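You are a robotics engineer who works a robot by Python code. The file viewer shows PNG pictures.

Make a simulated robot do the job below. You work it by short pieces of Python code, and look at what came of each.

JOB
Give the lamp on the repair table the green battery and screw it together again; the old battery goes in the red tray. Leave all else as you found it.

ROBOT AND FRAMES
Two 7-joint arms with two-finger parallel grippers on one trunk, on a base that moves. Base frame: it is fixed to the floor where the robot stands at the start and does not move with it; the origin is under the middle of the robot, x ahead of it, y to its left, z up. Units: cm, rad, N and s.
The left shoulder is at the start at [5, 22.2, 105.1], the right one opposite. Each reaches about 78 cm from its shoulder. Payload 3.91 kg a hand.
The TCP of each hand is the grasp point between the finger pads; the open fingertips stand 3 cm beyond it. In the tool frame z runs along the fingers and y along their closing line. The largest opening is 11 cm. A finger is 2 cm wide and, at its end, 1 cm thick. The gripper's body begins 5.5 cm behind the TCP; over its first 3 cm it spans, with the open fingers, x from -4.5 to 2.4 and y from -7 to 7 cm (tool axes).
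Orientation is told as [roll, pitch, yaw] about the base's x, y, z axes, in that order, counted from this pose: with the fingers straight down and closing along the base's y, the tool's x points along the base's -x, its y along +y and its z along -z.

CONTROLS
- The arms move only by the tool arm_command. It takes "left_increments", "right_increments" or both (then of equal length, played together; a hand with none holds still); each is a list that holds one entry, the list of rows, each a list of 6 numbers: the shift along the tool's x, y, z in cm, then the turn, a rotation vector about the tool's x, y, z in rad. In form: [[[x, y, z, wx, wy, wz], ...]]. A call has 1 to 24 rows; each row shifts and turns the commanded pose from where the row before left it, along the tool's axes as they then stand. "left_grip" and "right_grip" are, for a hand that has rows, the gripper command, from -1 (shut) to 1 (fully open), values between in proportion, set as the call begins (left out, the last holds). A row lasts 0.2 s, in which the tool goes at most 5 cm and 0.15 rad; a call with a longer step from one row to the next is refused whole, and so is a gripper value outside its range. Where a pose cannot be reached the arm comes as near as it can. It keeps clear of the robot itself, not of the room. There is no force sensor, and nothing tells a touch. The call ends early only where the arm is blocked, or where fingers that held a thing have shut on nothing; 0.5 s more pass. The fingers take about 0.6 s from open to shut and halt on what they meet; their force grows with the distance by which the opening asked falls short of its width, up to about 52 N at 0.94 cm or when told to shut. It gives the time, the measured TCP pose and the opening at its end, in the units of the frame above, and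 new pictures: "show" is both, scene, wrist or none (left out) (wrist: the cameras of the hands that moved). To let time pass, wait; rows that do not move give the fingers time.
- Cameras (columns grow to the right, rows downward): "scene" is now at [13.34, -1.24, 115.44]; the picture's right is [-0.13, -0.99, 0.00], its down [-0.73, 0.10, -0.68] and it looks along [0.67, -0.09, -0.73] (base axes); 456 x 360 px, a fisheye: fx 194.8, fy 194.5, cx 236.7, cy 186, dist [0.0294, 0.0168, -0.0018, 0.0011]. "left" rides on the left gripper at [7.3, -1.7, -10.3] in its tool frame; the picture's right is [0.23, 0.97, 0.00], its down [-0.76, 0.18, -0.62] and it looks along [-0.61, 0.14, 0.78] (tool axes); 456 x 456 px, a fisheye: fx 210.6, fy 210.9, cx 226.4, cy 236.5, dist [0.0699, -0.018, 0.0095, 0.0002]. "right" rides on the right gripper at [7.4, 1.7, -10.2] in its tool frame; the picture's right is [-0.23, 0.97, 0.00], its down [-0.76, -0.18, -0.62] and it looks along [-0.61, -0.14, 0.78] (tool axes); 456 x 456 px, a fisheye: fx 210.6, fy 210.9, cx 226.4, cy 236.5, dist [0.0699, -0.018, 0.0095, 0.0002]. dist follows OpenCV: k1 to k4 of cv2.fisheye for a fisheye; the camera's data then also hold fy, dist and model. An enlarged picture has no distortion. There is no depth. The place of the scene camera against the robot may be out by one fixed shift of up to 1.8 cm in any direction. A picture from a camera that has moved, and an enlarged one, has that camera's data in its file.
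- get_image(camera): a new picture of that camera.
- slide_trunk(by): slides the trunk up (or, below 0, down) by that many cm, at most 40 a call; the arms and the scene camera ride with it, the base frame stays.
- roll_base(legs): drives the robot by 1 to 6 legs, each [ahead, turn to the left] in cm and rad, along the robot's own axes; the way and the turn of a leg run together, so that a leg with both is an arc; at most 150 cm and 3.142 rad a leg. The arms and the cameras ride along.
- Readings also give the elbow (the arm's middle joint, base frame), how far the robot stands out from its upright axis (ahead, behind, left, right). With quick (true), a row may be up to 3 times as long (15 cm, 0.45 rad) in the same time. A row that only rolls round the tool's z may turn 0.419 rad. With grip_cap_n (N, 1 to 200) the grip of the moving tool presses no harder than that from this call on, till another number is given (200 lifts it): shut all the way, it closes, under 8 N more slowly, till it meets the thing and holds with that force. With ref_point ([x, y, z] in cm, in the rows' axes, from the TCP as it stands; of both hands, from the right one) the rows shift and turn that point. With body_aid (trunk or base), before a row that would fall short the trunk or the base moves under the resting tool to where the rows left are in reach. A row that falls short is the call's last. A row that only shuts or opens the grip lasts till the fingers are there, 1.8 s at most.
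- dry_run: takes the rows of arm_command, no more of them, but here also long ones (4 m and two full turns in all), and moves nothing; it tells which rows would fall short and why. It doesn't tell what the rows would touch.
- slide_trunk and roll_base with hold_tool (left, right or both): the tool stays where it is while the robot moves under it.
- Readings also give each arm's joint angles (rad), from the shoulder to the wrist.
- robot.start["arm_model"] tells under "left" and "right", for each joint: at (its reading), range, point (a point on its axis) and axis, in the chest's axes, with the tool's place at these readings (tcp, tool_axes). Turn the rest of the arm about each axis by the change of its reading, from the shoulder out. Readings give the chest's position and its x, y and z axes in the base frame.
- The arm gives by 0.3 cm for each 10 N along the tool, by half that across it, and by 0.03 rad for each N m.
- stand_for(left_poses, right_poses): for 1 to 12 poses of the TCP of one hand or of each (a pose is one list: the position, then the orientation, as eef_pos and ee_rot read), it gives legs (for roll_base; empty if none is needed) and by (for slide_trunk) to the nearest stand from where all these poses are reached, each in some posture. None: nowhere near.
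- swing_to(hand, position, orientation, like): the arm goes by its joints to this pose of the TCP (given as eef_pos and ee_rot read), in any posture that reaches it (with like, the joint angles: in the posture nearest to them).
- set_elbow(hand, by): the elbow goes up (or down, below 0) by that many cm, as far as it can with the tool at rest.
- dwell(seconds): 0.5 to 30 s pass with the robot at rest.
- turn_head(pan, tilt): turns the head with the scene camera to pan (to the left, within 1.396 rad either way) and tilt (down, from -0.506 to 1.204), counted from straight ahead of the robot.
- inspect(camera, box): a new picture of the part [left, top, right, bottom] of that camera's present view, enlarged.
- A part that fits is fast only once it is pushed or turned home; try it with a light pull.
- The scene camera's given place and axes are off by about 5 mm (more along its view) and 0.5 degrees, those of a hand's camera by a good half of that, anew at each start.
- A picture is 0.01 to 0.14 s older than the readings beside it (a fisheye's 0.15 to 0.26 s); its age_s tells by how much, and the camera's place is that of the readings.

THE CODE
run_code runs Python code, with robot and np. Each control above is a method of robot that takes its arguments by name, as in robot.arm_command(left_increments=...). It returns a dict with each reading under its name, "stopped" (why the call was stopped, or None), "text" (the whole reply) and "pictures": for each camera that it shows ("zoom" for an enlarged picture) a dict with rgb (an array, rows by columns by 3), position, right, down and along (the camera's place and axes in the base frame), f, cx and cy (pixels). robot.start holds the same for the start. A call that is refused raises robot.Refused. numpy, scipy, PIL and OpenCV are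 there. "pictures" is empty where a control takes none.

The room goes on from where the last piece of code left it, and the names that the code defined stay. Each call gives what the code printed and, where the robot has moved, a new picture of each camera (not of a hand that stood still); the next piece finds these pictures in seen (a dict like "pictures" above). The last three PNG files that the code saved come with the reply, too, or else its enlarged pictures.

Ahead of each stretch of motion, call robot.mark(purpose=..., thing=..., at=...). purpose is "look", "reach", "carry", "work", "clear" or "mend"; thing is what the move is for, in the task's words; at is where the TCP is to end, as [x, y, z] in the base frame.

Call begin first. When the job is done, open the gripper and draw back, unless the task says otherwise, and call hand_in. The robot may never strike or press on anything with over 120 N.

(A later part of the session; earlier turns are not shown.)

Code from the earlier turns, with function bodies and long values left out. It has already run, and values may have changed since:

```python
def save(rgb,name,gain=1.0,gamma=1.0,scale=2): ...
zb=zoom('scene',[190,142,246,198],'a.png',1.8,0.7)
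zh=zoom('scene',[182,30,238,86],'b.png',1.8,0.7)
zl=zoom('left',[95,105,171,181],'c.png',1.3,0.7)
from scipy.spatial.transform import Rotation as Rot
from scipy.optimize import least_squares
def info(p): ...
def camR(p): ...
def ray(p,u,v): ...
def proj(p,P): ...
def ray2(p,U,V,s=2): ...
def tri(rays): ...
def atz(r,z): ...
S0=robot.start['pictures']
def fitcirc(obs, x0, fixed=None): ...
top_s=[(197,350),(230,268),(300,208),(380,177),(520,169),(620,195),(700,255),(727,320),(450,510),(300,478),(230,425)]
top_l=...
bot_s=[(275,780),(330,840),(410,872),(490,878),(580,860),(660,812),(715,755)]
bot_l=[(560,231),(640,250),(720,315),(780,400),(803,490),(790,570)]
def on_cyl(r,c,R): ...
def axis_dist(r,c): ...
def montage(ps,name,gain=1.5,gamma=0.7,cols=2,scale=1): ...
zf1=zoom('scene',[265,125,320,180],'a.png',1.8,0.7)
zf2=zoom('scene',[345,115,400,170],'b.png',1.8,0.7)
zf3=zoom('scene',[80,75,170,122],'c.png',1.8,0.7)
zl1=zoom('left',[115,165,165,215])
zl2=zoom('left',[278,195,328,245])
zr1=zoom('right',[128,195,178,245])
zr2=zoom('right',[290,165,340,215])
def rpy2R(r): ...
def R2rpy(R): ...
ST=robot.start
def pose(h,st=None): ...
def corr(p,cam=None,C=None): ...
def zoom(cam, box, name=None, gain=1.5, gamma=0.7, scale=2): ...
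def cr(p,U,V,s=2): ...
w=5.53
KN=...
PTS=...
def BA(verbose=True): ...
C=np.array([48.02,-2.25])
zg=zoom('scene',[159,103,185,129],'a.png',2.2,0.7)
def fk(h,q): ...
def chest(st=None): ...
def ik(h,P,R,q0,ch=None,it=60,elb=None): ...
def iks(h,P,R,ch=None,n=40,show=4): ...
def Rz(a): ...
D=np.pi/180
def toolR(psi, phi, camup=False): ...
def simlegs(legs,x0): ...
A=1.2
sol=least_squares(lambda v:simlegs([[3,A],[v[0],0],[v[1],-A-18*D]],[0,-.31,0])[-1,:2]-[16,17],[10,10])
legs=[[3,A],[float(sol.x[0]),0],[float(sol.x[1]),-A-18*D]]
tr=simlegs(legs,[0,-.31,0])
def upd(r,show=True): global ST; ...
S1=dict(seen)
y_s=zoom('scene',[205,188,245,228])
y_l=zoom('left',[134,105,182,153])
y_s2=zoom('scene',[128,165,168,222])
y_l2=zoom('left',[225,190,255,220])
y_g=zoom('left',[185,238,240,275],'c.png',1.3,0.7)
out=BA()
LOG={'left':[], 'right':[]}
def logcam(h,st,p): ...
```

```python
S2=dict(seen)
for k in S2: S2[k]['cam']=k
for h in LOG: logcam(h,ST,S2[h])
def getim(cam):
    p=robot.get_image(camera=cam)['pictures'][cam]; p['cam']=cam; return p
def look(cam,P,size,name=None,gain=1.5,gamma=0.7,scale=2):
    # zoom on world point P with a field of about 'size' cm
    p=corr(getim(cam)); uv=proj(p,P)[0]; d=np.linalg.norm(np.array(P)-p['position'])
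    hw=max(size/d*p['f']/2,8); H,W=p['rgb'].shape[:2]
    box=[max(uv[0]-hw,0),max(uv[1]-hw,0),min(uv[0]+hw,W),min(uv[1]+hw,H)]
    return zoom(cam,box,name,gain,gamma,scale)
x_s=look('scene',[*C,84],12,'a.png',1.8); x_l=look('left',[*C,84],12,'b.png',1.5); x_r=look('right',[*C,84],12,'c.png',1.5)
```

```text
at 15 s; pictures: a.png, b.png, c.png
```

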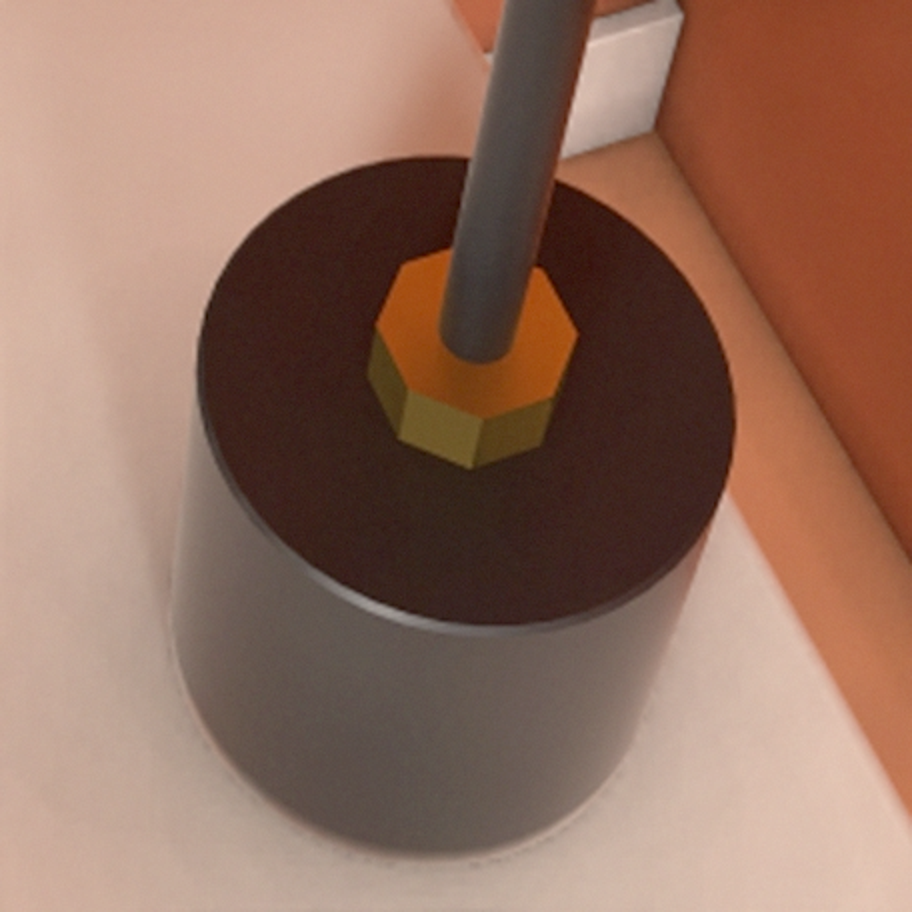

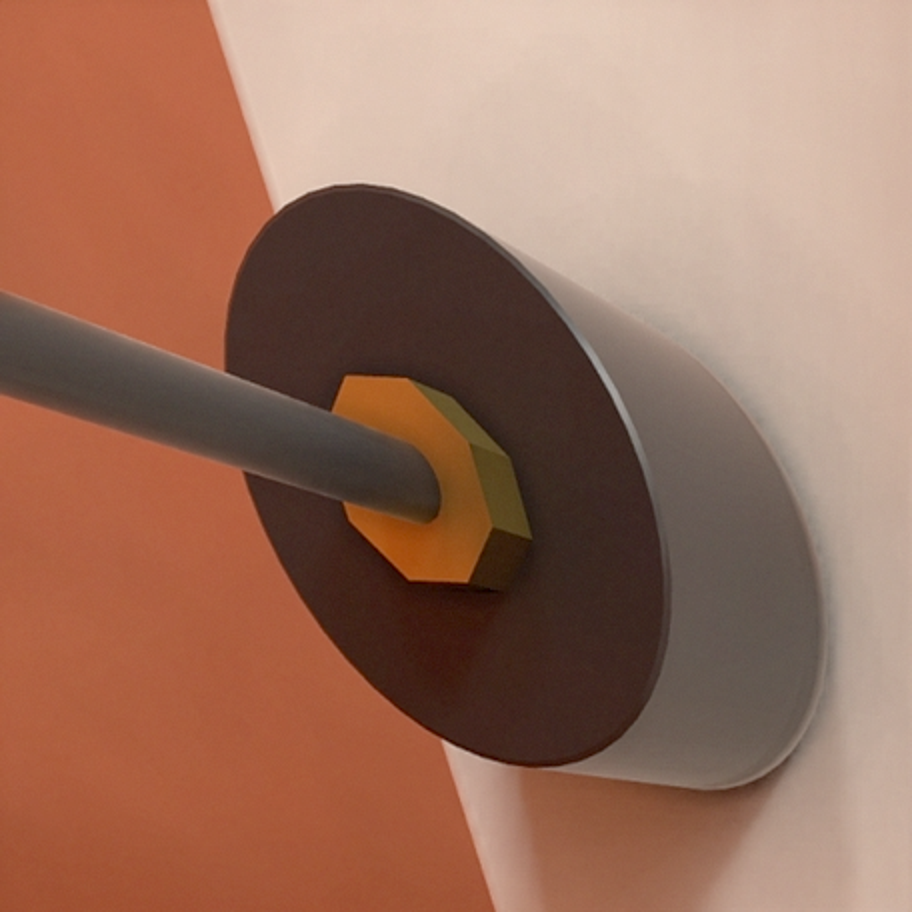

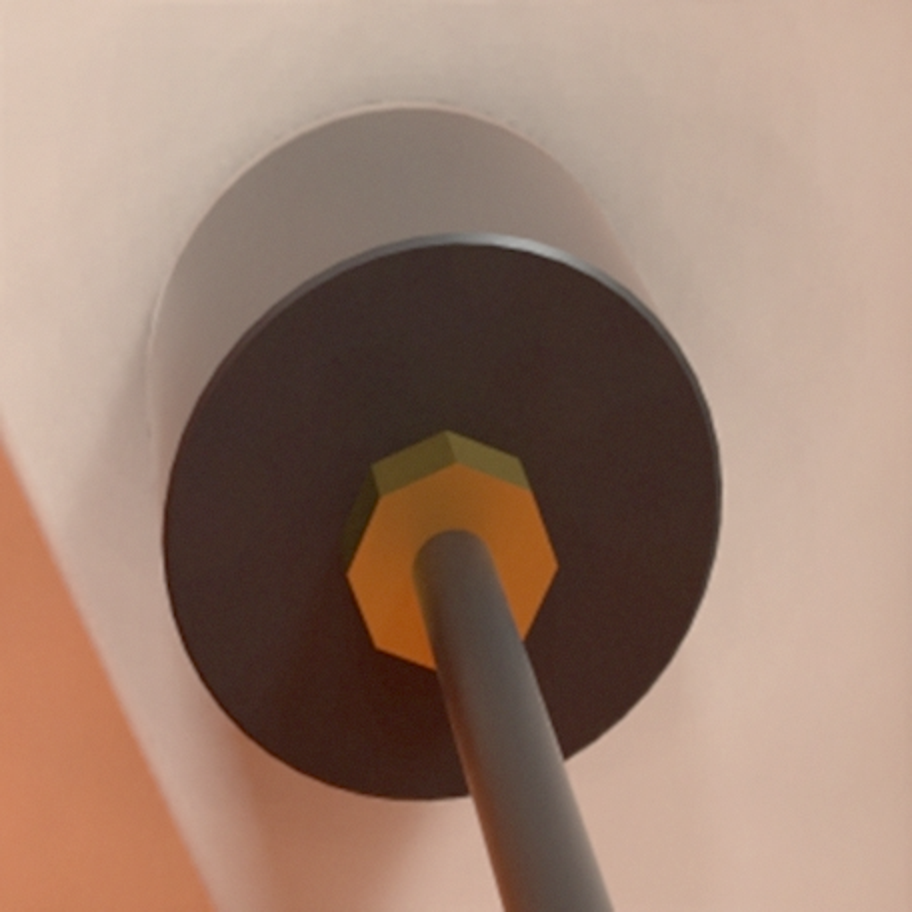

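```python
F=[66.6,22.6,79]
w_s=look('scene',F,10); w_l=look('left',F,10); w_r=look('right',F,10); w_s2=look('scene',[85,14.5,81.5],10)
montage([w_s,w_l,w_r,w_s2],'a.png',1.7,0.7,2,1.5)
w_l2=look('left',[85,14.5,81.5],10,'b.png',1.6)
w_s3=look('scene',[*C,110],11); w_r3=look('right',[*C,110],11)
montage([w_s3,w_r3],'c.png',1.8,0.7,2,1.5)
```

```text
at 15 s; pictures: a.png, b.png, c.png
```

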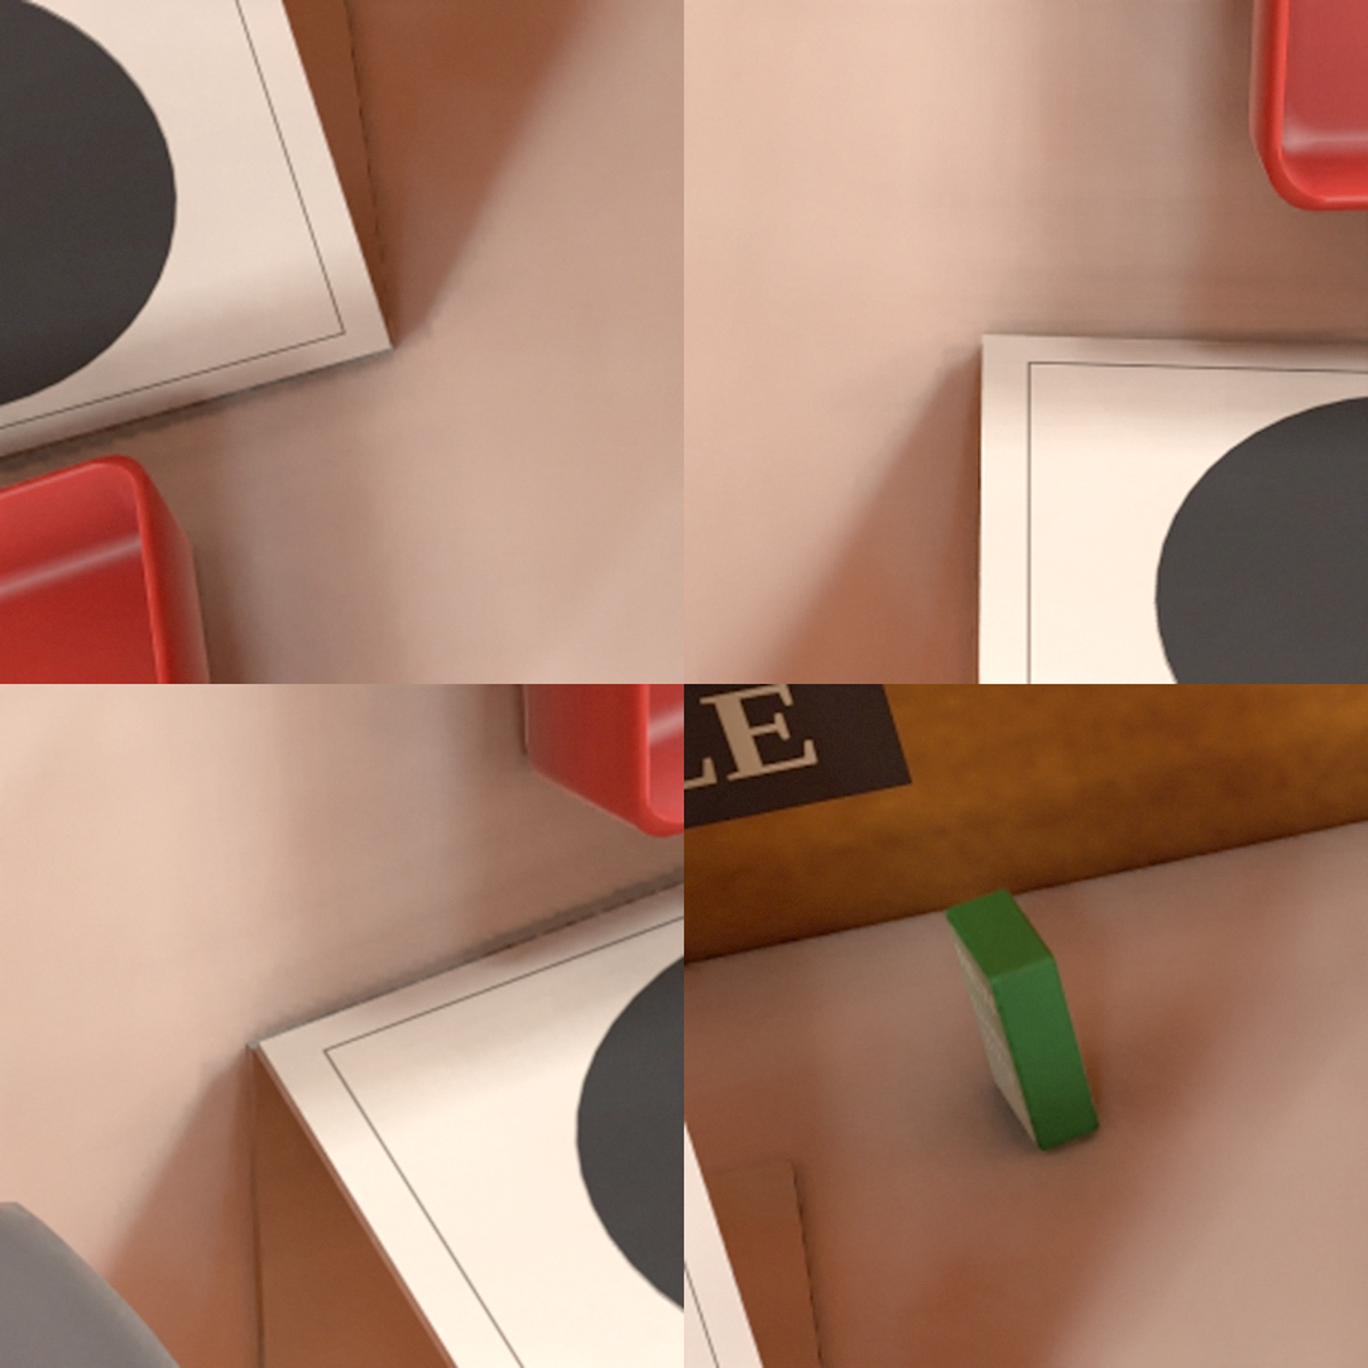

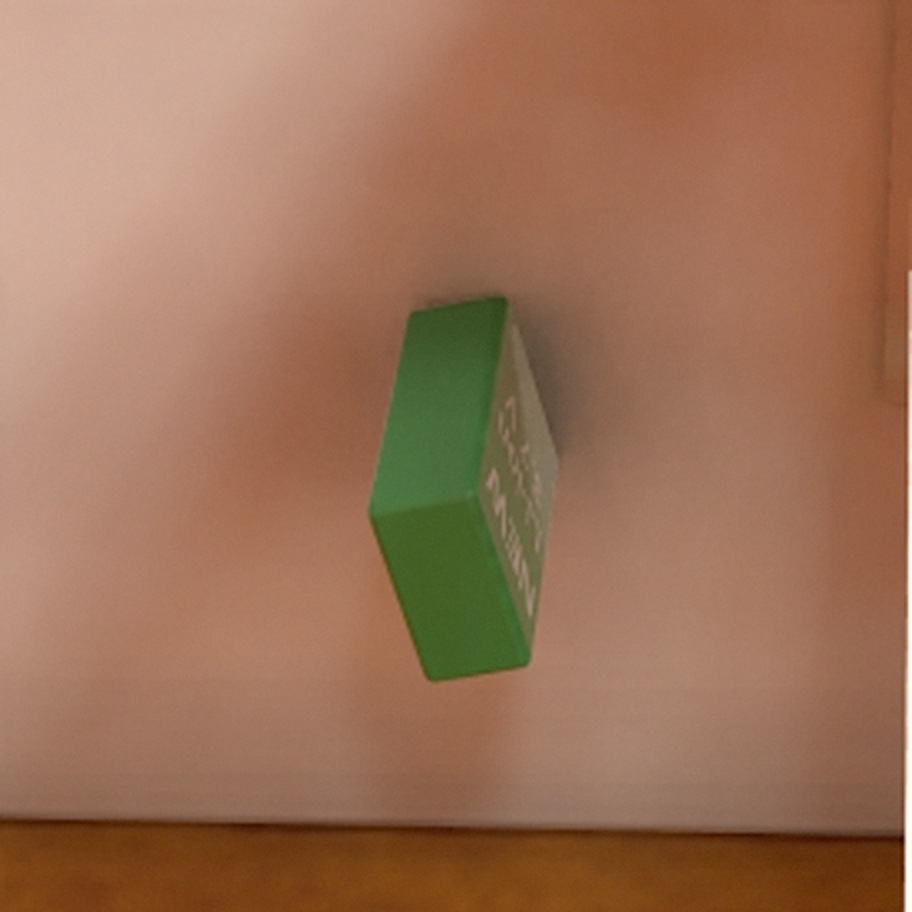

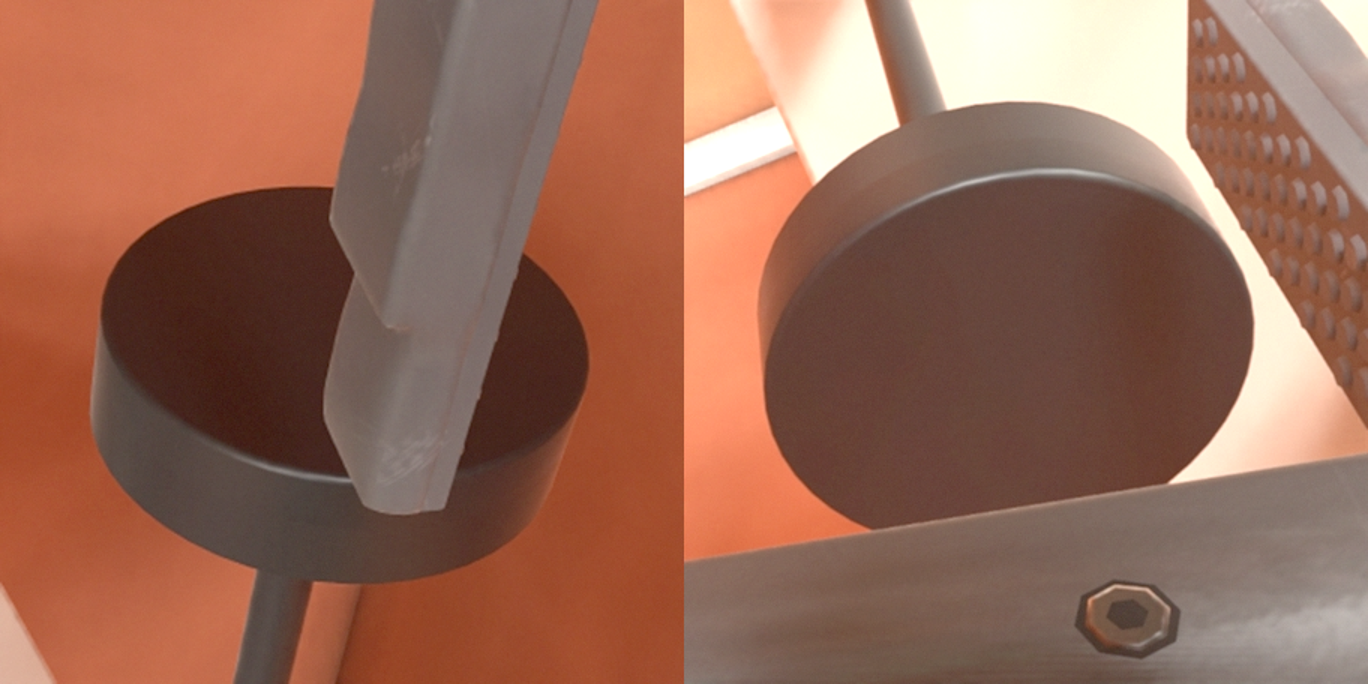

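```python
def assign(p,uvs,s,names,sg=.06,tol=25):
    for uv in uvs:
        ds=[np.linalg.norm(proj(corr(p),out[n])[0]*s-uv) for n in names]
        i=int(np.argmin(ds))
        if ds[i]<tol: PTS[names[i]].append((p,uv,s,sg)); print(names[i],round(ds[i],1),end='; ')
    print()
NN=['n1','n2','n3','n4','n5']
assign(x_s,[(400,265),(375,326),(408,392),(481,420),(552,398),(580,336)],2,NN)
assign(x_l,[(345,376),(410,378),(470,444),(493,529),(469,584),(408,581)],2,NN)
assign(x_r,[(346,571),(380,496),(455,463),(528,492),(558,566),(376,647)],2,NN)
PTS['wall'].append((x_s,(655,130),2,.3))
PTS['frame']+=[(w_s,(344,333),1.5,.06),(w_l,(1029-684,362),1.5,.06),(w_r,(324,1050-684),1.5,.06)]
PTS['cardc']+=[(w_s,(391,348),1.5,.06),(w_l,(983-684,335),1.5,.06),(w_r,(258,1045-684),1.5,.06)]
for n,a,b in [('g1',(1040,1151),(507,295)),('g2',(1100,1130),(411,310)),('g3',(992,982),(476,496)),('g4',(1057,958),(368,514))]:
    PTS[n]+=[(w_s2,(a[0]-684,a[1]-684),1.5,.06),(w_l2,b,2,.06)]
PTS['g5']=[(zg,(358,263),2,.06),(w_s2,(944-684,910-684),1.5,.06),(w_l2,(530,665),2,.06)]
PTS['g6']=[(zg,(451,250),2,.06),(w_s2,(1006-684,887-684),1.5,.06),(w_l2,(427,683),2,.06)]
def toolcam(h):
    t=np.mean([a for a,b in LOG[h]],0); R=Rot.from_matrix(np.array([b for a,b in LOG[h]])).mean().as_matrix()
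    return t,R
def pose_from(p):
    t,R=toolcam(p['cam']); Rc=camR(p);U,_,Vt=np.linalg.svd(Rc);Rc=U@Vt
    return np.array(p['position'])+Rc@t,Rc@R
KN0=[(zl1,(468,199),1.5,S0['left'],[1,-w,3],.02),(zl1,(469,490),1.5,S0['left'],[-1,-w,3],.02),(zl2,(957-684,205),1.5,S0['left'],[1,w,3],.02),(zl2,(820-684,459),1.5,S0['left'],[-1,w,3],.02),
(zr1,(397,179),1.5,S0['right'],[1,-w,3],.02),(zr1,(524,434),1.5,S0['right'],[-1,-w,3],.02),(zr2,(866-684,202),1.5,S0['right'],[1,w,3],.02),(zr2,(862-684,482),1.5,S0['right'],[-1,w,3],.02),
(zf1,(431,766),2,S0['right'],[1,w,3],.06),(zf2,(254,760),2,S0['right'],[1,-w,3],.06),(zf2,(163,669),2,S0['right'],[-1,-w,3],.06),
(zf3,(302,609),2,S0['left'],[1,w,3],.06),(zf3,(337,574),2,S0['left'],[-1,w,3],.06),(zf3,(803,584),2,S0['left'],[1,-w,3],.06)]
def mkKN():
    global KN
    KN=[]
    for p,uv,s,hp,t,sg in KN0:
        P,R=pose_from(hp); KN.append((p,uv,s,P+R@t,sg))
mkKN()
out=BA()
for h in LOG: print(h,[a for a,b in LOG[h]])
ts2=[(197,370),(240,245),(330,175),(430,156),(620,220),(700,310),(736,430),(700,545),(600,615),(480,633),(350,600),(250,510)]
tr2=[(163,540),(190,400),(290,285),(460,233),(600,272),(690,380),(722,490),(690,630),(600,738),(420,800),(290,770),(200,680)]
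print('cover top',fitcirc([cr(zb,*q) for q in top_s]+[cr(zl,*q) for q in top_l]+[cr(x_s,*q) for q in ts2]+[cr(x_r,*q) for q in tr2],[47,-1.6,87,3.7]))
print('bottom',fitcirc([cr(zb,*q) for q in bot_s]+[cr(zl,*q) for q in bot_l]+[cr(x_s,*q) for q in [(185,690),(260,800),(430,860),(560,825)]]+[cr(x_l,*q) for q in [(750,420),(810,540),(826,640),(780,765)]]+[cr(x_r,*q) for q in [(165,280),(260,155),(410,102),(540,145)]],[47,-1.6,78,3.7]))
hs=[(101,320),(140,240),(220,194),(300,186),(550,280),(588,365),(540,445),(300,475),(170,425)]
hr=[(765,380),(800,280),(900,200),(1040,171),(1170,200),(1252,320),(1215,435),(810,485)]
print('head',fitcirc([cr(w_s3,*q,1.5) for q in hs]+[cr(w_r3,q[0]-684,q[1],1.5) for q in hr]+[cr(zh,*q) for q in [(168,315),(774,305),(480,352),(480,260)]],[48,-2,111,4]))
```

```text
n1 7.6; n2 9.5; n3 9.2; n4 11.4; n5 11.5; 
n4 5.5; n3 1.7; n2 4.4; n1 5.9; 
n5 15.0; n4 14.5; n3 18.2; n2 20.5; n1 18.9; 
scene [0.835 0.468 0.815] [ 0.12  -0.081  0.064] [0.058 0.051 0.039]
left [0.169 0.225 0.142] [ 0.359  0.124 -0.284] [0.025 0.021 0.026]
right [-0.301  0.177 -0.259] [-0.201  0.119 -0.077] [0.023 0.026 0.028]
corner [34.408 -8.213 77.832] [0.113 0.098 0.241]
wall [ 97.13  -45.835   0.025] [0.333 0.259 0.296]
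frame [66.716 22.608 79.147] [0.066 0.056 0.086]
cardc [66.482 21.708 78.446] [0.072 0.057 0.095]
I [50.177 30.251 80.046] [0.087 0.099 0.121]
div [66.738 37.693 79.195] [0.321 0.293 0.233]
n1 [48.463 -0.996 87.337] [0.049 0.037 0.07 ]
n2 [47.39  -1.004 87.341] [0.048 0.036 0.07 ]
n3 [46.636 -1.756 87.351] [0.048 0.037 0.07 ]
n4 [46.631 -2.826 87.357] [0.048 0.037 0.07 ]
n5 [47.337 -3.584 87.405] [0.056 0.04  0.084]
g1 [83.565 14.957 78.265] [0.108 0.064 0.123]
g2 [83.997 13.205 78.162] [0.108 0.064 0.124]
g3 [83.722 14.974 84.592] [0.108 0.059 0.114]
g4 [84.096 13.2   84.614] [0.109 0.059 0.114]
g5 [87.053 15.775 84.682] [0.118 0.062 0.119]
g6 [87.528 13.997 84.643] [0.119 0.062 0.119]
max res 2.2517837730707297 rms 0.6278923474305484
left [array([ 0.076, -0.441, 12.729]), array([ 0.004, -0.289, 12.97 ]), array([-0.066, -0.413, 12.853])]
right [array([-0.063, -0.305, 12.762]), array([ 0.021, -0.426, 12.659]), array([-0.036, -0.514, 12.672])]
cover top (array([47.881, -2.26 , 85.976,  3.815]), np.float64(0.2036080204440136))
bottom (array([47.898, -2.241, 78.28 ,  3.809]), np.float64(0.12671777766023684))
head (array([ 47.76 ,  -2.3  , 110.952,   3.983]), np.float64(0.4028184500879872))
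at 15 s; pictures: none, as the robot has not moved
```

```python
C=np.array([47.92,-2.28]); ZT=78.1
def handpts(h,op=11):
    sy=1.7 if h=='right' else -1.7
    P=[[x,s*(op/2+t),z] for x in(-1,1) for s in(-1,1) for t in (0,1.2) for z in (3,0,-3)]
    P+=[[x,y,z] for x in(-4.5,-1,2.6) for y in(-7.5,-3.5,0,3.5,7.5) for z in (-5.5,-10.5)]
    P+=[[x,sy+y,z] for x in(6,11) for y in(-2.5,2.5) for z in (-8.5,-14)]
    P+=[[4.5*np.cos(a),4.5*np.sin(a),z] for a in np.arange(8)*np.pi/4 for z in(-14,-19,-22)]
    return np.array(P,float)
def d_lamp(W,c=None):
    c=C if c is None else c
    r=np.linalg.norm(W[:,:2]-c,axis=1); o=[]
    for R_,z0,z1 in [(3.85,ZT,86),(0.55,86,109),(4,108.8,111.1)]:
        o.append(np.hypot(np.maximum(r-R_,0),np.maximum(np.maximum(z0-W[:,2],W[:,2]-z1),0)))
    return np.min(o)
def d_table(W):
    lo=np.array([34.4,-8.25,75]);hi=np.array([96,110,ZT])
    return np.linalg.norm(np.maximum(np.maximum(lo-W,W-hi),0),axis=1).min()
def evalpath(h,qa,qb,n=15,verb=False):
    cp,cR=chest(); hp=handpts(h); res=[]
    for t in np.linspace(0,1,n):
        p,R,pts,_=fk(h,qa+(qb-qa)*t); P=cp+cR@p; W=P+hp@(cR@R).T; el=cp+cR@pts[3]
        res.append([W[:,1].min()+45.6,el[1]-7.2+45.6,d_lamp(W),d_table(W)])
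        if verb: print(P,(cR@R)[:,2],el,np.array(res[-1]))
    return np.min(res,0)
qa=np.array(ST['right_joint angles'])
for B,phi in [([44,-16,92],50),([45,-13,88],65),([47,-10,85],80),([40,-18,98],35)]:
    sols=iks('right',B,toolR(85*D,phi*D,True),n=60,show=0)
    sols=[s for s in sols if s[1][1]<1.5 and s[0]>0.15]
    sols.sort(key=lambda s:np.linalg.norm(s[1]-qa))
    print(B,phi)
    for m,q,el in sols[:5]: print('  ',round(m,2),q,evalpath('right',qa,q))
```

```text
[44, -16, 92] 50
   0.4 [ 0.12   0.894 -0.108  1.727 -1.362  1.604 -1.426] [ 5.64   3.945  4.052 12.491]
   0.21 [ 0.114  0.7    0.068  1.727 -1.524  1.801 -1.401] [ 5.024  3.986  4.052 12.491]
   0.79 [ 0.691  1.302 -1.059  1.727 -0.911  1.162 -1.632] [ 5.051  3.889  4.052 12.492]
   0.79 [ 0.738  1.309 -1.116  1.727 -0.895  1.15  -1.642] [ 4.934  3.873  4.052 12.492]
   0.79 [ 0.896  1.324 -1.307  1.727 -0.846  1.117 -1.673] [ 4.587  3.836  4.052 12.491]
[45, -13, 88] 65
   0.57 [ 0.183  0.892 -0.382  1.521 -1.09   1.441 -1.674] [2.828 3.935 4.052 7.951]
   0.51 [ 0.152  0.835 -0.293  1.521 -1.156  1.497 -1.646] [2.698 3.926 4.052 7.951]
   0.74 [ 0.387  1.067 -0.778  1.521 -0.843  1.264 -1.798] [2.884 3.937 4.052 7.952]
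   0.75 [ 0.403  1.074 -0.804  1.521 -0.829  1.256 -1.806] [2.869 3.944 4.052 7.951]
   0.75 [ 0.406  1.075 -0.808  1.521 -0.827  1.255 -1.807] [2.867 3.945 4.052 7.951]
[47, -10, 85] 80
   0.47 [ 0.254  0.687 -0.438  1.232 -0.982  1.541 -1.854] [-1.077  3.956  3.166  5.394]
   0.46 [ 0.249  0.679 -0.423  1.232 -0.995  1.548 -1.849] [-1.106  3.952  3.166  5.394]
   0.51 [ 0.287  0.734 -0.536  1.232 -0.905  1.497 -1.886] [-0.92   3.968  3.166  5.394]
   0.44 [ 0.239  0.66  -0.385  1.232 -1.025  1.567 -1.837] [-1.181  3.942  3.166  5.394]
   0.63 [ 0.442  0.86  -0.89   1.232 -0.651  1.376 -2.009] [-0.624  3.925  3.165  5.395]
[40, -18, 98] 35
   0.5 [ 0.186  1.484 -0.357  2.012 -1.124  1.275 -1.346] [10.856  3.923  3.768 18.814]
   0.5 [ 0.224  1.491 -0.4    2.013  2.024 -1.267  1.792] [ 7.898  3.924  4.052 18.814]
   0.5 [ 0.011  1.383 -0.115  2.012  1.943 -1.372  1.839] [ 8.392  3.935  4.052 18.814]
at 15 s; pictures: none, as the robot has not moved
```

```python
B=[45,-15,91]; RB=toolR(85*D,55*D,True)
q,e,el,mg=ik('right',B,RB,[0.5,1.2,-0.85,1.68,-0.95,1.25,-1.65])
print(q,e,evalpath('right',qa,q,verb=True))
robot.mark(purpose='reach',thing='lamp base',at=[47.8,-3.8,79.5])
r=upd(robot.swing_to(hand='right',position=B,orientation=[float(v) for v in R2rpy(RB)],like=[float(v) for v in q]))
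```

```text
[ 40.266  -4.444 117.431] [-0.001  0.002 -1.   ] [ 18.873 -22.284 144.02 ] [32.864 16.116  4.052 36.337]
[ 41.515  -7.507 118.249] [ 0.045  0.074 -0.996] [ 16.893 -24.361 142.647] [28.712 14.039  4.644 36.871]
[ 42.367 -10.664 118.617] [ 0.09   0.144 -0.985] [ 15.063 -26.285 140.946] [24.766 12.115  5.504 37.115]
[ 42.885 -13.772 118.455] [ 0.134  0.213 -0.968] [ 13.432 -28.04  138.942] [21.152 10.36   6.301 36.996]
[ 43.145 -16.689 117.718] [ 0.172  0.279 -0.945] [ 12.044 -29.61  136.669] [17.981  8.79   7.553 36.494]
[ 43.236 -19.275 116.398] [ 0.205  0.343 -0.916] [ 10.937 -30.981 134.168] [14.639  7.419  9.332 35.576]
[ 43.246 -21.403 114.523] [ 0.231  0.406 -0.884] [ 10.144 -32.139 131.485] [11.399  6.261 11.174 34.228]
[ 43.251 -22.967 112.159] [ 0.249  0.468 -0.848] [  9.687 -33.074 128.673] [ 8.539  5.326 12.862 32.452]
[ 43.311 -23.88  109.399] [ 0.257  0.528 -0.81 ] [  9.582 -33.778 125.785] [ 6.343  4.622 14.288 30.27 ]
[ 43.461 -24.091 106.355] [ 0.255  0.586 -0.769] [  9.834 -34.245 122.877] [ 4.977  4.155 15.144 27.651]
[ 43.708 -23.575 103.151] [ 0.241  0.642 -0.728] [ 10.44  -34.471 120.007] [ 4.456  3.929 15.803 24.636]
[ 44.035 -22.346  99.912] [ 0.217  0.694 -0.686] [ 11.387 -34.453 117.228] [ 4.76   3.947 14.965 21.361]
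[ 44.4   -20.45   96.748] [ 0.18   0.742 -0.646] [ 12.654 -34.194 114.593] [ 5.848  4.206 13.667 17.927]
[ 44.745 -17.966  93.755] [ 0.131  0.783 -0.608] [ 14.213 -33.696 112.148] [ 7.648  4.704 12.068 14.472]
[ 45.002 -15.002  91.   ] [ 0.071  0.816 -0.574] [ 16.028 -32.965 109.936] [10.073  5.435  7.868 11.214]
[ 0.502  1.194 -0.835  1.651 -0.929  1.227 -1.651] 2.1719512464853004e-06 [ 4.456  3.929  4.052 11.214]
clock: 17.8
left_eef_pos: [60.95, 20.81, 121.0]
left_ee_rot: [0.0, -0.001, -0.209]
left_opening: 11.02
left_joint angles: [1.977, 0.518, -1.485, 1.499, -1.227, 1.873, -2.093]
left_elbow: [50.87, 46.13, 130.92]
right_eef_pos: [44.98, -14.88, 91.06]
right_ee_rot: [-0.005, 0.964, -1.66]
right_opening: 11.01
right_joint angles: [0.503, 1.19, -0.836, 1.648, -0.929, 1.229, -1.649]
right_elbow: [16.15, -32.85, 109.63]
trunk travel left (down, up): [-44.2, 4.0]
robot x, y, heading: [14.72, 17.52, -0.209]
stands out: [49.5, 29.3, 41.7, 55.9]
chest position: [14.46, 17.83, 120.13]
chest axes: [[0.9781, -0.2083, 0.0], [0.2083, 0.9781, 0.0], [0.0, 0.0, 1.0]]
head pan, tilt: [-0.131, 0.824]
at 18 s; pictures: scene, right
```

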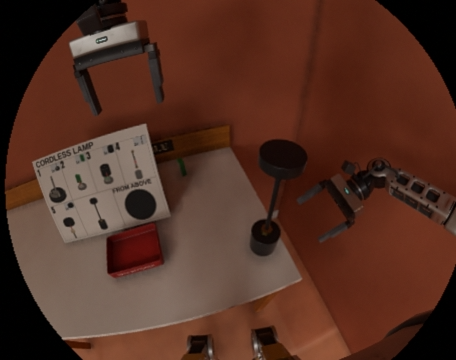

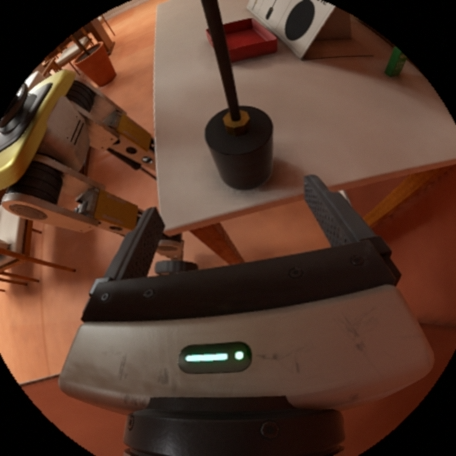

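```python
logcam('right',ST,seen['right'])
v_r=look('right',[*C,83],12,'a.png',2.2,0.6)
v_r2=look('right',[66.6,22,79],12); v_r3=look('right',[85.5,14.5,81.5],12); v_r4=look('right',[34.4,-8.2,77.5],8)
Pr,Rr=pose_from(v_r)
v_s=look('scene',Pr+Rr@[0,0,2],15)
montage([v_r2,v_r3,v_r4,v_s],'b.png',1.8,0.7,2,1.5)
```

```text
at 18 s; pictures: a.png, b.png
```

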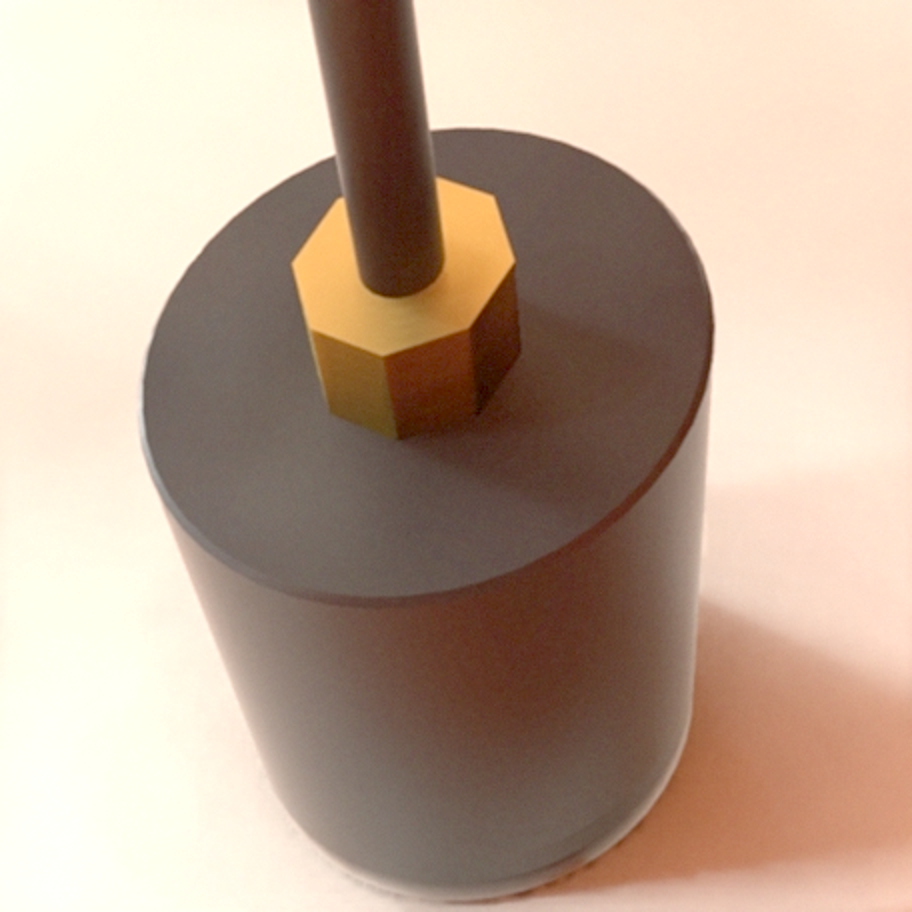

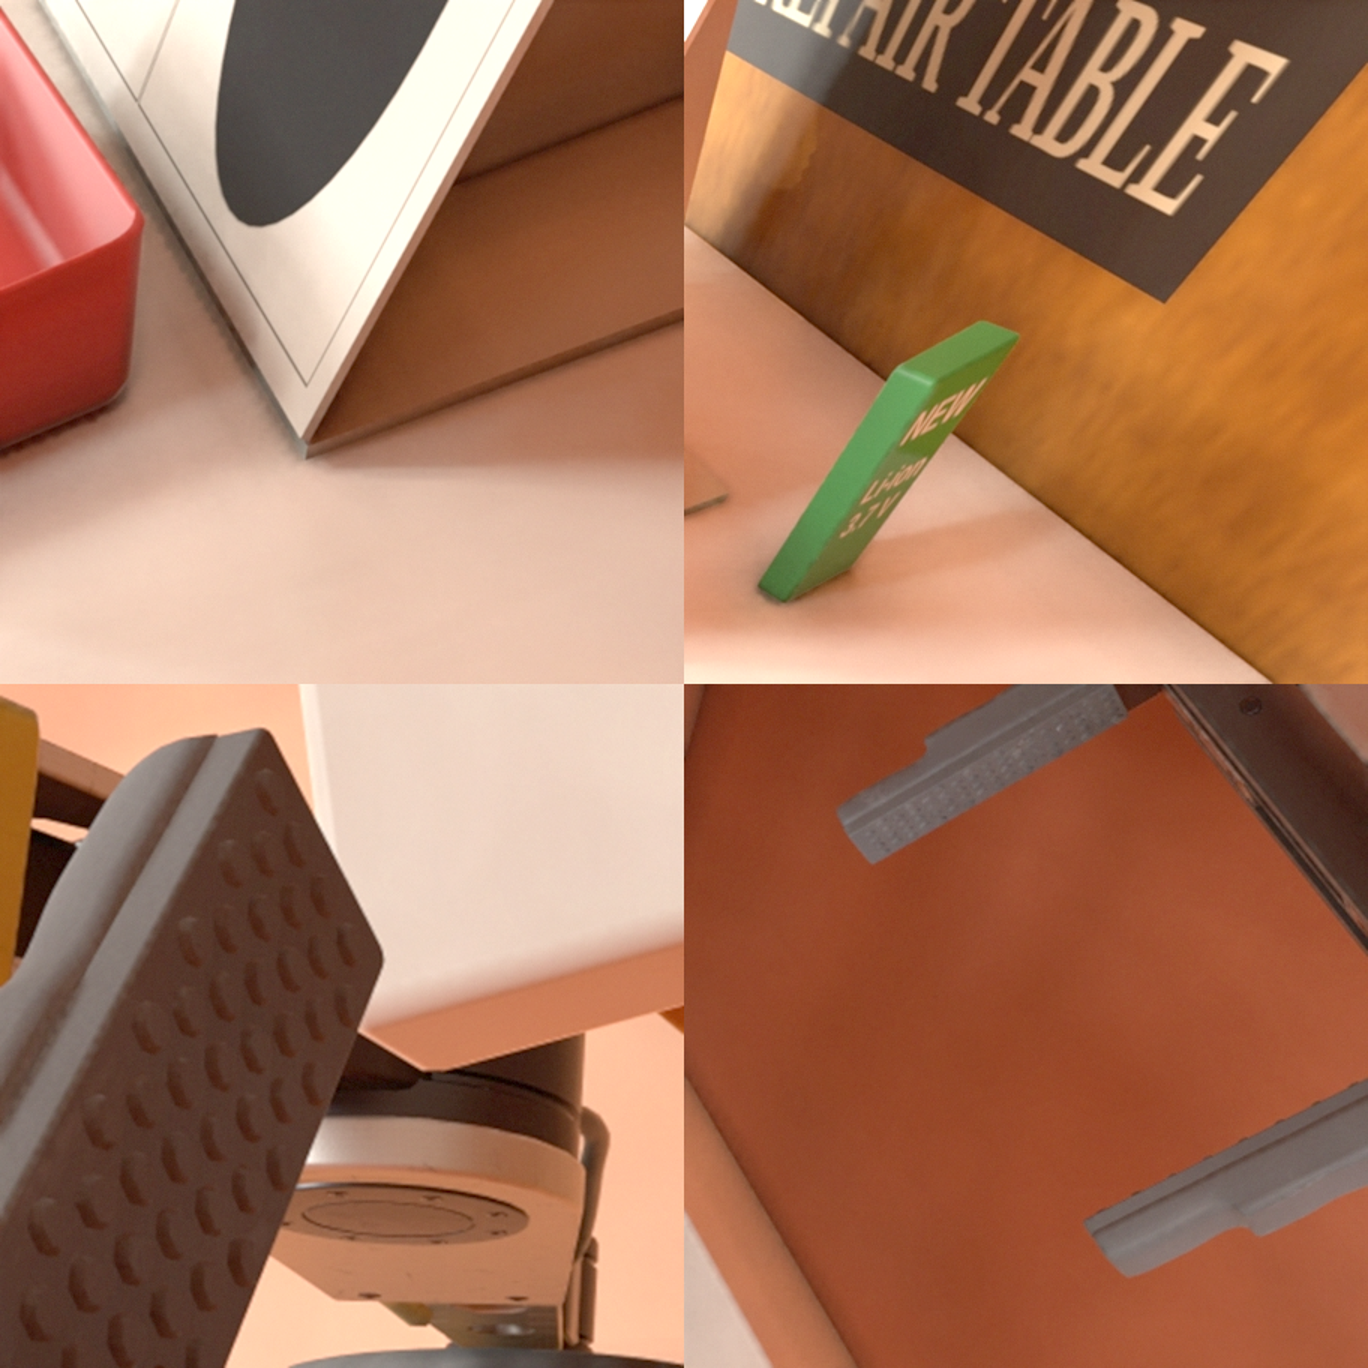

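```python
assign(v_r,[(292,266),(310,332),(384,356),(470,328),(340,197)],2,NN,tol=30)
PTS['frame']+=[(v_r2,(307,387),1.5,.06)]
PTS['div']+=[(v_r2,(139,101),1.5,.06)]
PTS['cardc']+=[(v_r2,(302,439),1.5,.06)]
for n,a in [('g1',(756,588)),('g2',(783,605)),('g3',(894,367)),('g4',(934,380)),('g5',(979,319)),('g6',(1024,333))]:
    PTS[n]+=[(v_r3,(a[0]-684,a[1]),1.5,.06)]
PTS['sign']=[(zg,(419,177),2,.06),(w_s2,(912-684,784-684),1.5,.06),(v_r3,(1166-684,303),1.5,.06)]
KN0+=[(v_s,(844-684,827-684),1.5,v_r,[1,w,3],.06),(v_s,(873-684,865-684),1.5,v_r,[-1,w,3],.06),(v_s,(1082-684,1221-684),1.5,v_r,[1,-w,3],.06)]
mkKN(); out=BA()
tv=[(140,420),(170,300),(270,192),(480,128),(620,168),(690,240),(714,340),(670,462),(540,567),(380,603),(240,572),(165,495)]
print('cover top',fitcirc([cr(zb,*q) for q in top_s]+[cr(zl,*q) for q in top_l]+[cr(x_s,*q) for q in ts2]+[cr(x_r,*q) for q in tr2]+[cr(v_r,*q) for q in tv],[47,-1.6,87,3.7]))
bv=[(330,858),(400,890),(470,897),(550,880),(630,830),(680,762)]
print('bottom',fitcirc([cr(zb,*q) for q in bot_s]+[cr(zl,*q) for q in bot_l]+[cr(x_s,*q) for q in [(185,690),(260,800),(430,860),(560,825)]]+[cr(x_l,*q) for q in [(750,420),(810,540),(826,640),(780,765)]]+[cr(x_r,*q) for q in [(165,280),(260,155),(410,102),(540,145)]]+[cr(v_r,*q) for q in bv],[47,-1.6,78,3.7]))
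print(axis_dist(cr(v_r2,306,458,1.5),out['cardc']), atz(cr(v_r4,684,940-684,1.5),77.9))
print(LOG['right'][-1][0],pose_from(v_r)[0],R2rpy(pose_from(v_r)[1]),R2rpy(RB))
```

```text
n3 4.6; n4 5.7; n5 9.5; n2 6.4; 
scene [0.866 0.323 0.859] [-0.165 -0.148  0.053] [0.05  0.037 0.033]
left [0.129 0.257 0.162] [ 0.502  0.263 -0.252] [0.019 0.017 0.025]
right [-0.348  0.204 -0.271] [-0.07   0.16  -0.189] [0.017 0.015 0.028]
corner [34.358 -8.212 77.76 ] [0.11  0.096 0.241]
wall [ 96.626 -45.544  -0.003] [0.288 0.228 0.296]
frame [66.698 22.713 78.94 ] [0.051 0.042 0.055]
cardc [66.428 21.798 78.285] [0.053 0.042 0.061]
I [50.103 30.334 79.941] [0.081 0.095 0.112]
div [66.9   37.996 78.886] [0.105 0.131 0.081]
n1 [48.41  -0.97  87.253] [0.039 0.03  0.067]
n2 [47.34  -0.967 87.295] [0.031 0.027 0.049]
n3 [46.583 -1.726 87.292] [0.03  0.027 0.049]
n4 [46.582 -2.799 87.289] [0.03  0.028 0.049]
n5 [47.31  -3.559 87.313] [0.034 0.028 0.053]
g1 [83.763 15.052 77.784] [0.078 0.045 0.068]
g2 [84.115 13.294 77.767] [0.079 0.045 0.069]
g3 [83.768 15.066 84.291] [0.076 0.043 0.061]
g4 [84.093 13.29  84.361] [0.077 0.042 0.061]
g5 [87.167 15.863 84.325] [0.083 0.047 0.062]
g6 [87.626 14.077 84.311] [0.084 0.046 0.062]
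sign [96.258 16.176 82.383] [0.139 0.066 0.077]
max res 3.43383341786551 rms 0.7684802311318889
cover top (array([47.871, -2.246, 85.861,  3.811]), np.float64(0.20456711839905317))
bottom (array([47.862, -2.219, 78.243,  3.847]), np.float64(0.1323252675151836))
(-0.251, 77.93) [38.754 -8.392 77.9  ]
[-0.153 -0.476 12.603] [ 45.051 -14.921  90.963] [-0.003  0.963 -1.659] [ 0.     0.96  -1.658]
at 18 s; pictures: none, as the robot has not moved
```

```python
C=np.array([47.88,-2.26]); ZT=77.88
from scipy.spatial.transform import Slerp
from scipy.special import comb
CMD={'right':(np.array(B,float),RB),'left':pose_from(getim('left'))}
def rows_from(h,poses,start=None):
    P,R=start or CMD[h]; rows=[]
    for P2,R2 in poses:
        rows.append([float(v) for v in np.concatenate([R.T@(np.array(P2)-P),Rot.from_matrix(R.T@R2).as_rotvec()])]); P,R=np.array(P2),R2
    return rows
def ease(n,ramp=2):
    v=np.minimum(1,np.minimum(np.arange(1,n+1),np.arange(n,0,-1))/(ramp+1.)); return np.cumsum(v)/v.sum()
def rbez(Rs,t):
    Rs=list(Rs)
    while len(Rs)>1: Rs=[a@Rot.from_rotvec(t*Rot.from_matrix(a.T@b).as_rotvec()).as_matrix() for a,b in zip(Rs[:-1],Rs[1:])]
    return Rs[0]
def curve(h,pts,Rs=None,n=None,v=4.0,w=0.145,start=None,rot=(0,1),ramp=2):
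    # Bezier through control points pts (last = goal); orientation over the fraction rot of the time
    P0,Ra=start or CMD[h]
    cp=np.array([P0]+[np.array(p,float) for p in pts]); k=len(cp)-1
    tt=np.linspace(0,1,400); Bz=sum(np.outer(comb(k,i)*tt**i*(1-tt)**(k-i),cp[i]) for i in range(k+1))
    L=np.concatenate([[0],np.cumsum(np.linalg.norm(np.diff(Bz,axis=0),axis=1))])+tt*1e-6
    Rl=[Ra]+([] if Rs is None else (Rs if isinstance(Rs,list) else [Rs]))
    for m in ([n] if n else range(1,80)):
        poses=[]
        for s_ in ease(m,ramp):
            P=np.array([np.interp(s_*L[-1],L,Bz[:,j]) for j in range(3)])
            poses.append((P,rbez(Rl,np.clip((s_-rot[0])/(rot[1]-rot[0]),0,1))))
        rw=np.array(rows_from(h,poses,(P0,Ra)))
        if n or (np.linalg.norm(rw[:,:3],axis=1).max()<=v and np.linalg.norm(rw[:,3:],axis=1).max()<=w): return poses
def dry(**kw):
    r=robot.dry_run(**{h+'_increments':[rows_from(h,p)] for h,p in kw.items()}); print(r['text']); return r
def meas(h):
    return pose_from(getim(h))
def go(left=None,right=None,**kw):
    a={}
    for h,p in (('left',left),('right',right)):
        if p is not None: a[h+'_increments']=[rows_from(h,p)]
    r=upd(robot.arm_command(**a,**kw),False)
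    print('t',r['clock'],'stopped',r['stopped'],'chest',r['chest position'])
    for h,p in (('left',left),('right',right)):
        if p is not None:
            im=getim(h); logcam(h,r,im); P,R=pose_from(im)
            CMD[h]=(np.array(p[-1][0]),p[-1][1])
            print(h,'P',P,'err',P-CMD[h][0],'roterr',Rot.from_matrix(R@CMD[h][1].T).as_rotvec(),'open',r[h+'_opening'],'\n   q',r[h+'_joint angles'],'elbow',r[h+'_elbow'])
            if r['stopped']: CMD[h]=(P,R)
    extra=[l for l in r['text'].split('\n') if not l.startswith(('clock','left_','right_','trunk travel','robot x','stands out','chest','head pan'))]
    if extra: print(extra)
    return r
def hold(h,n=1): return [CMD[h]]*n
RH=toolR(90*D,85*D,True); PH=np.array([C[0],C[1]-1.6,79.45])
RS=toolR(-135*D,90*D,True); PS=np.array([*C,107.55])-1.2*RS[:,2]
pl_=curve('left',[[60,12,109],PS-6*RS[:,2]],RS); n=len(pl_); print(n)
pr_=curve('right',[[47.9,-13,82],PH+[0,0,0.5]],RH,n=n,rot=(0,.8))
for h,ps in (('left',pl_),('right',pr_)):
    print(h,[ (round(d_lamp(P+handpts(h)@R.T),1),round(d_table(P+handpts(h)@R.T),1)) for P,R in ps])
dry(left=pl_,right=pr_)
```

```text
15
left [(np.float64(16.9), np.float64(39.5)), (np.float64(15.9), np.float64(38.2)), (np.float64(14.4), np.float64(36.3)), (np.float64(13.0), np.float64(34.6)), (np.float64(11.7), np.float64(33.1)), (np.float64(10.4), np.float64(31.8)), (np.float64(9.2), np.float64(30.6)), (np.float64(8.1), np.float64(29.7)), (np.float64(7.2), np.float64(28.9)), (np.float64(6.2), np.float64(28.4)), (np.float64(5.2), np.float64(27.6)), (np.float64(4.3), np.float64(26.5)), (np.float64(3.5), np.float64(25.7)), (np.float64(3.1), np.float64(25.3)), (np.float64(2.9), np.float64(25.2))]
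right [(np.float64(7.6), np.float64(11.0)), (np.float64(7.1), np.float64(10.3)), (np.float64(6.5), np.float64(9.1)), (np.float64(5.8), np.float64(7.9)), (np.float64(5.3), np.float64(6.8)), (np.float64(4.8), np.float64(5.6)), (np.float64(4.2), np.float64(4.6)), (np.float64(3.6), np.float64(3.7)), (np.float64(3.0), np.float64(3.0)), (np.float64(2.4), np.float64(2.5)), (np.float64(2.0), np.float64(2.0)), (np.float64(1.7), np.float64(1.6)), (np.float64(1.6), np.float64(1.1)), (np.float64(1.7), np.float64(0.9)), (np.float64(1.8), np.float64(0.8))]
every row is in reach
at 18 s; pictures: scene
```

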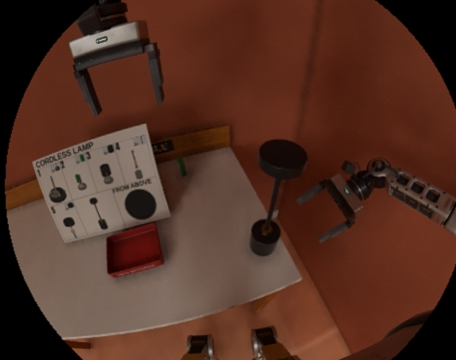

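```python
robot.mark(purpose='reach',thing='lamp base and stem collar',at=[float(v) for v in PS])
r=go(left=pl_,right=pr_,left_grip=0.0)
a_l=look('left',[*C,108],12,'a.png',1.6,0.7)
a_r=getim('right'); save(a_r['rgb'],'b.png',1.5,0.7,2)
```

```text
t 21.3 stopped None chest [14.41, 17.7, 120.14]
left P [ 52.709   2.776 107.622] err [-0.262 -0.055  0.072] roterr [-0.004 -0.003 -0.003] open 5.47 
   q [1.173, 0.344, -1.349, 1.274, -0.368, 1.255, -1.613] elbow [51.82, 40.97, 109.29]
right P [47.875 -3.991 80.001] err [-0.005 -0.131  0.051] roterr [0.001 0.002 0.002] open 11.01 
   q [0.456, 0.576, -0.869, 0.955, -0.771, 1.497, -2.1] elbow [23.88, -22.14, 97.38]
["left joints allow a turn about the tool's z of: [1.745, -5.236]", "right joints allow a turn about the tool's z of: [5.585, -0.873]"]
at 21 s; pictures: scene, right, left, a.png, b.png
```

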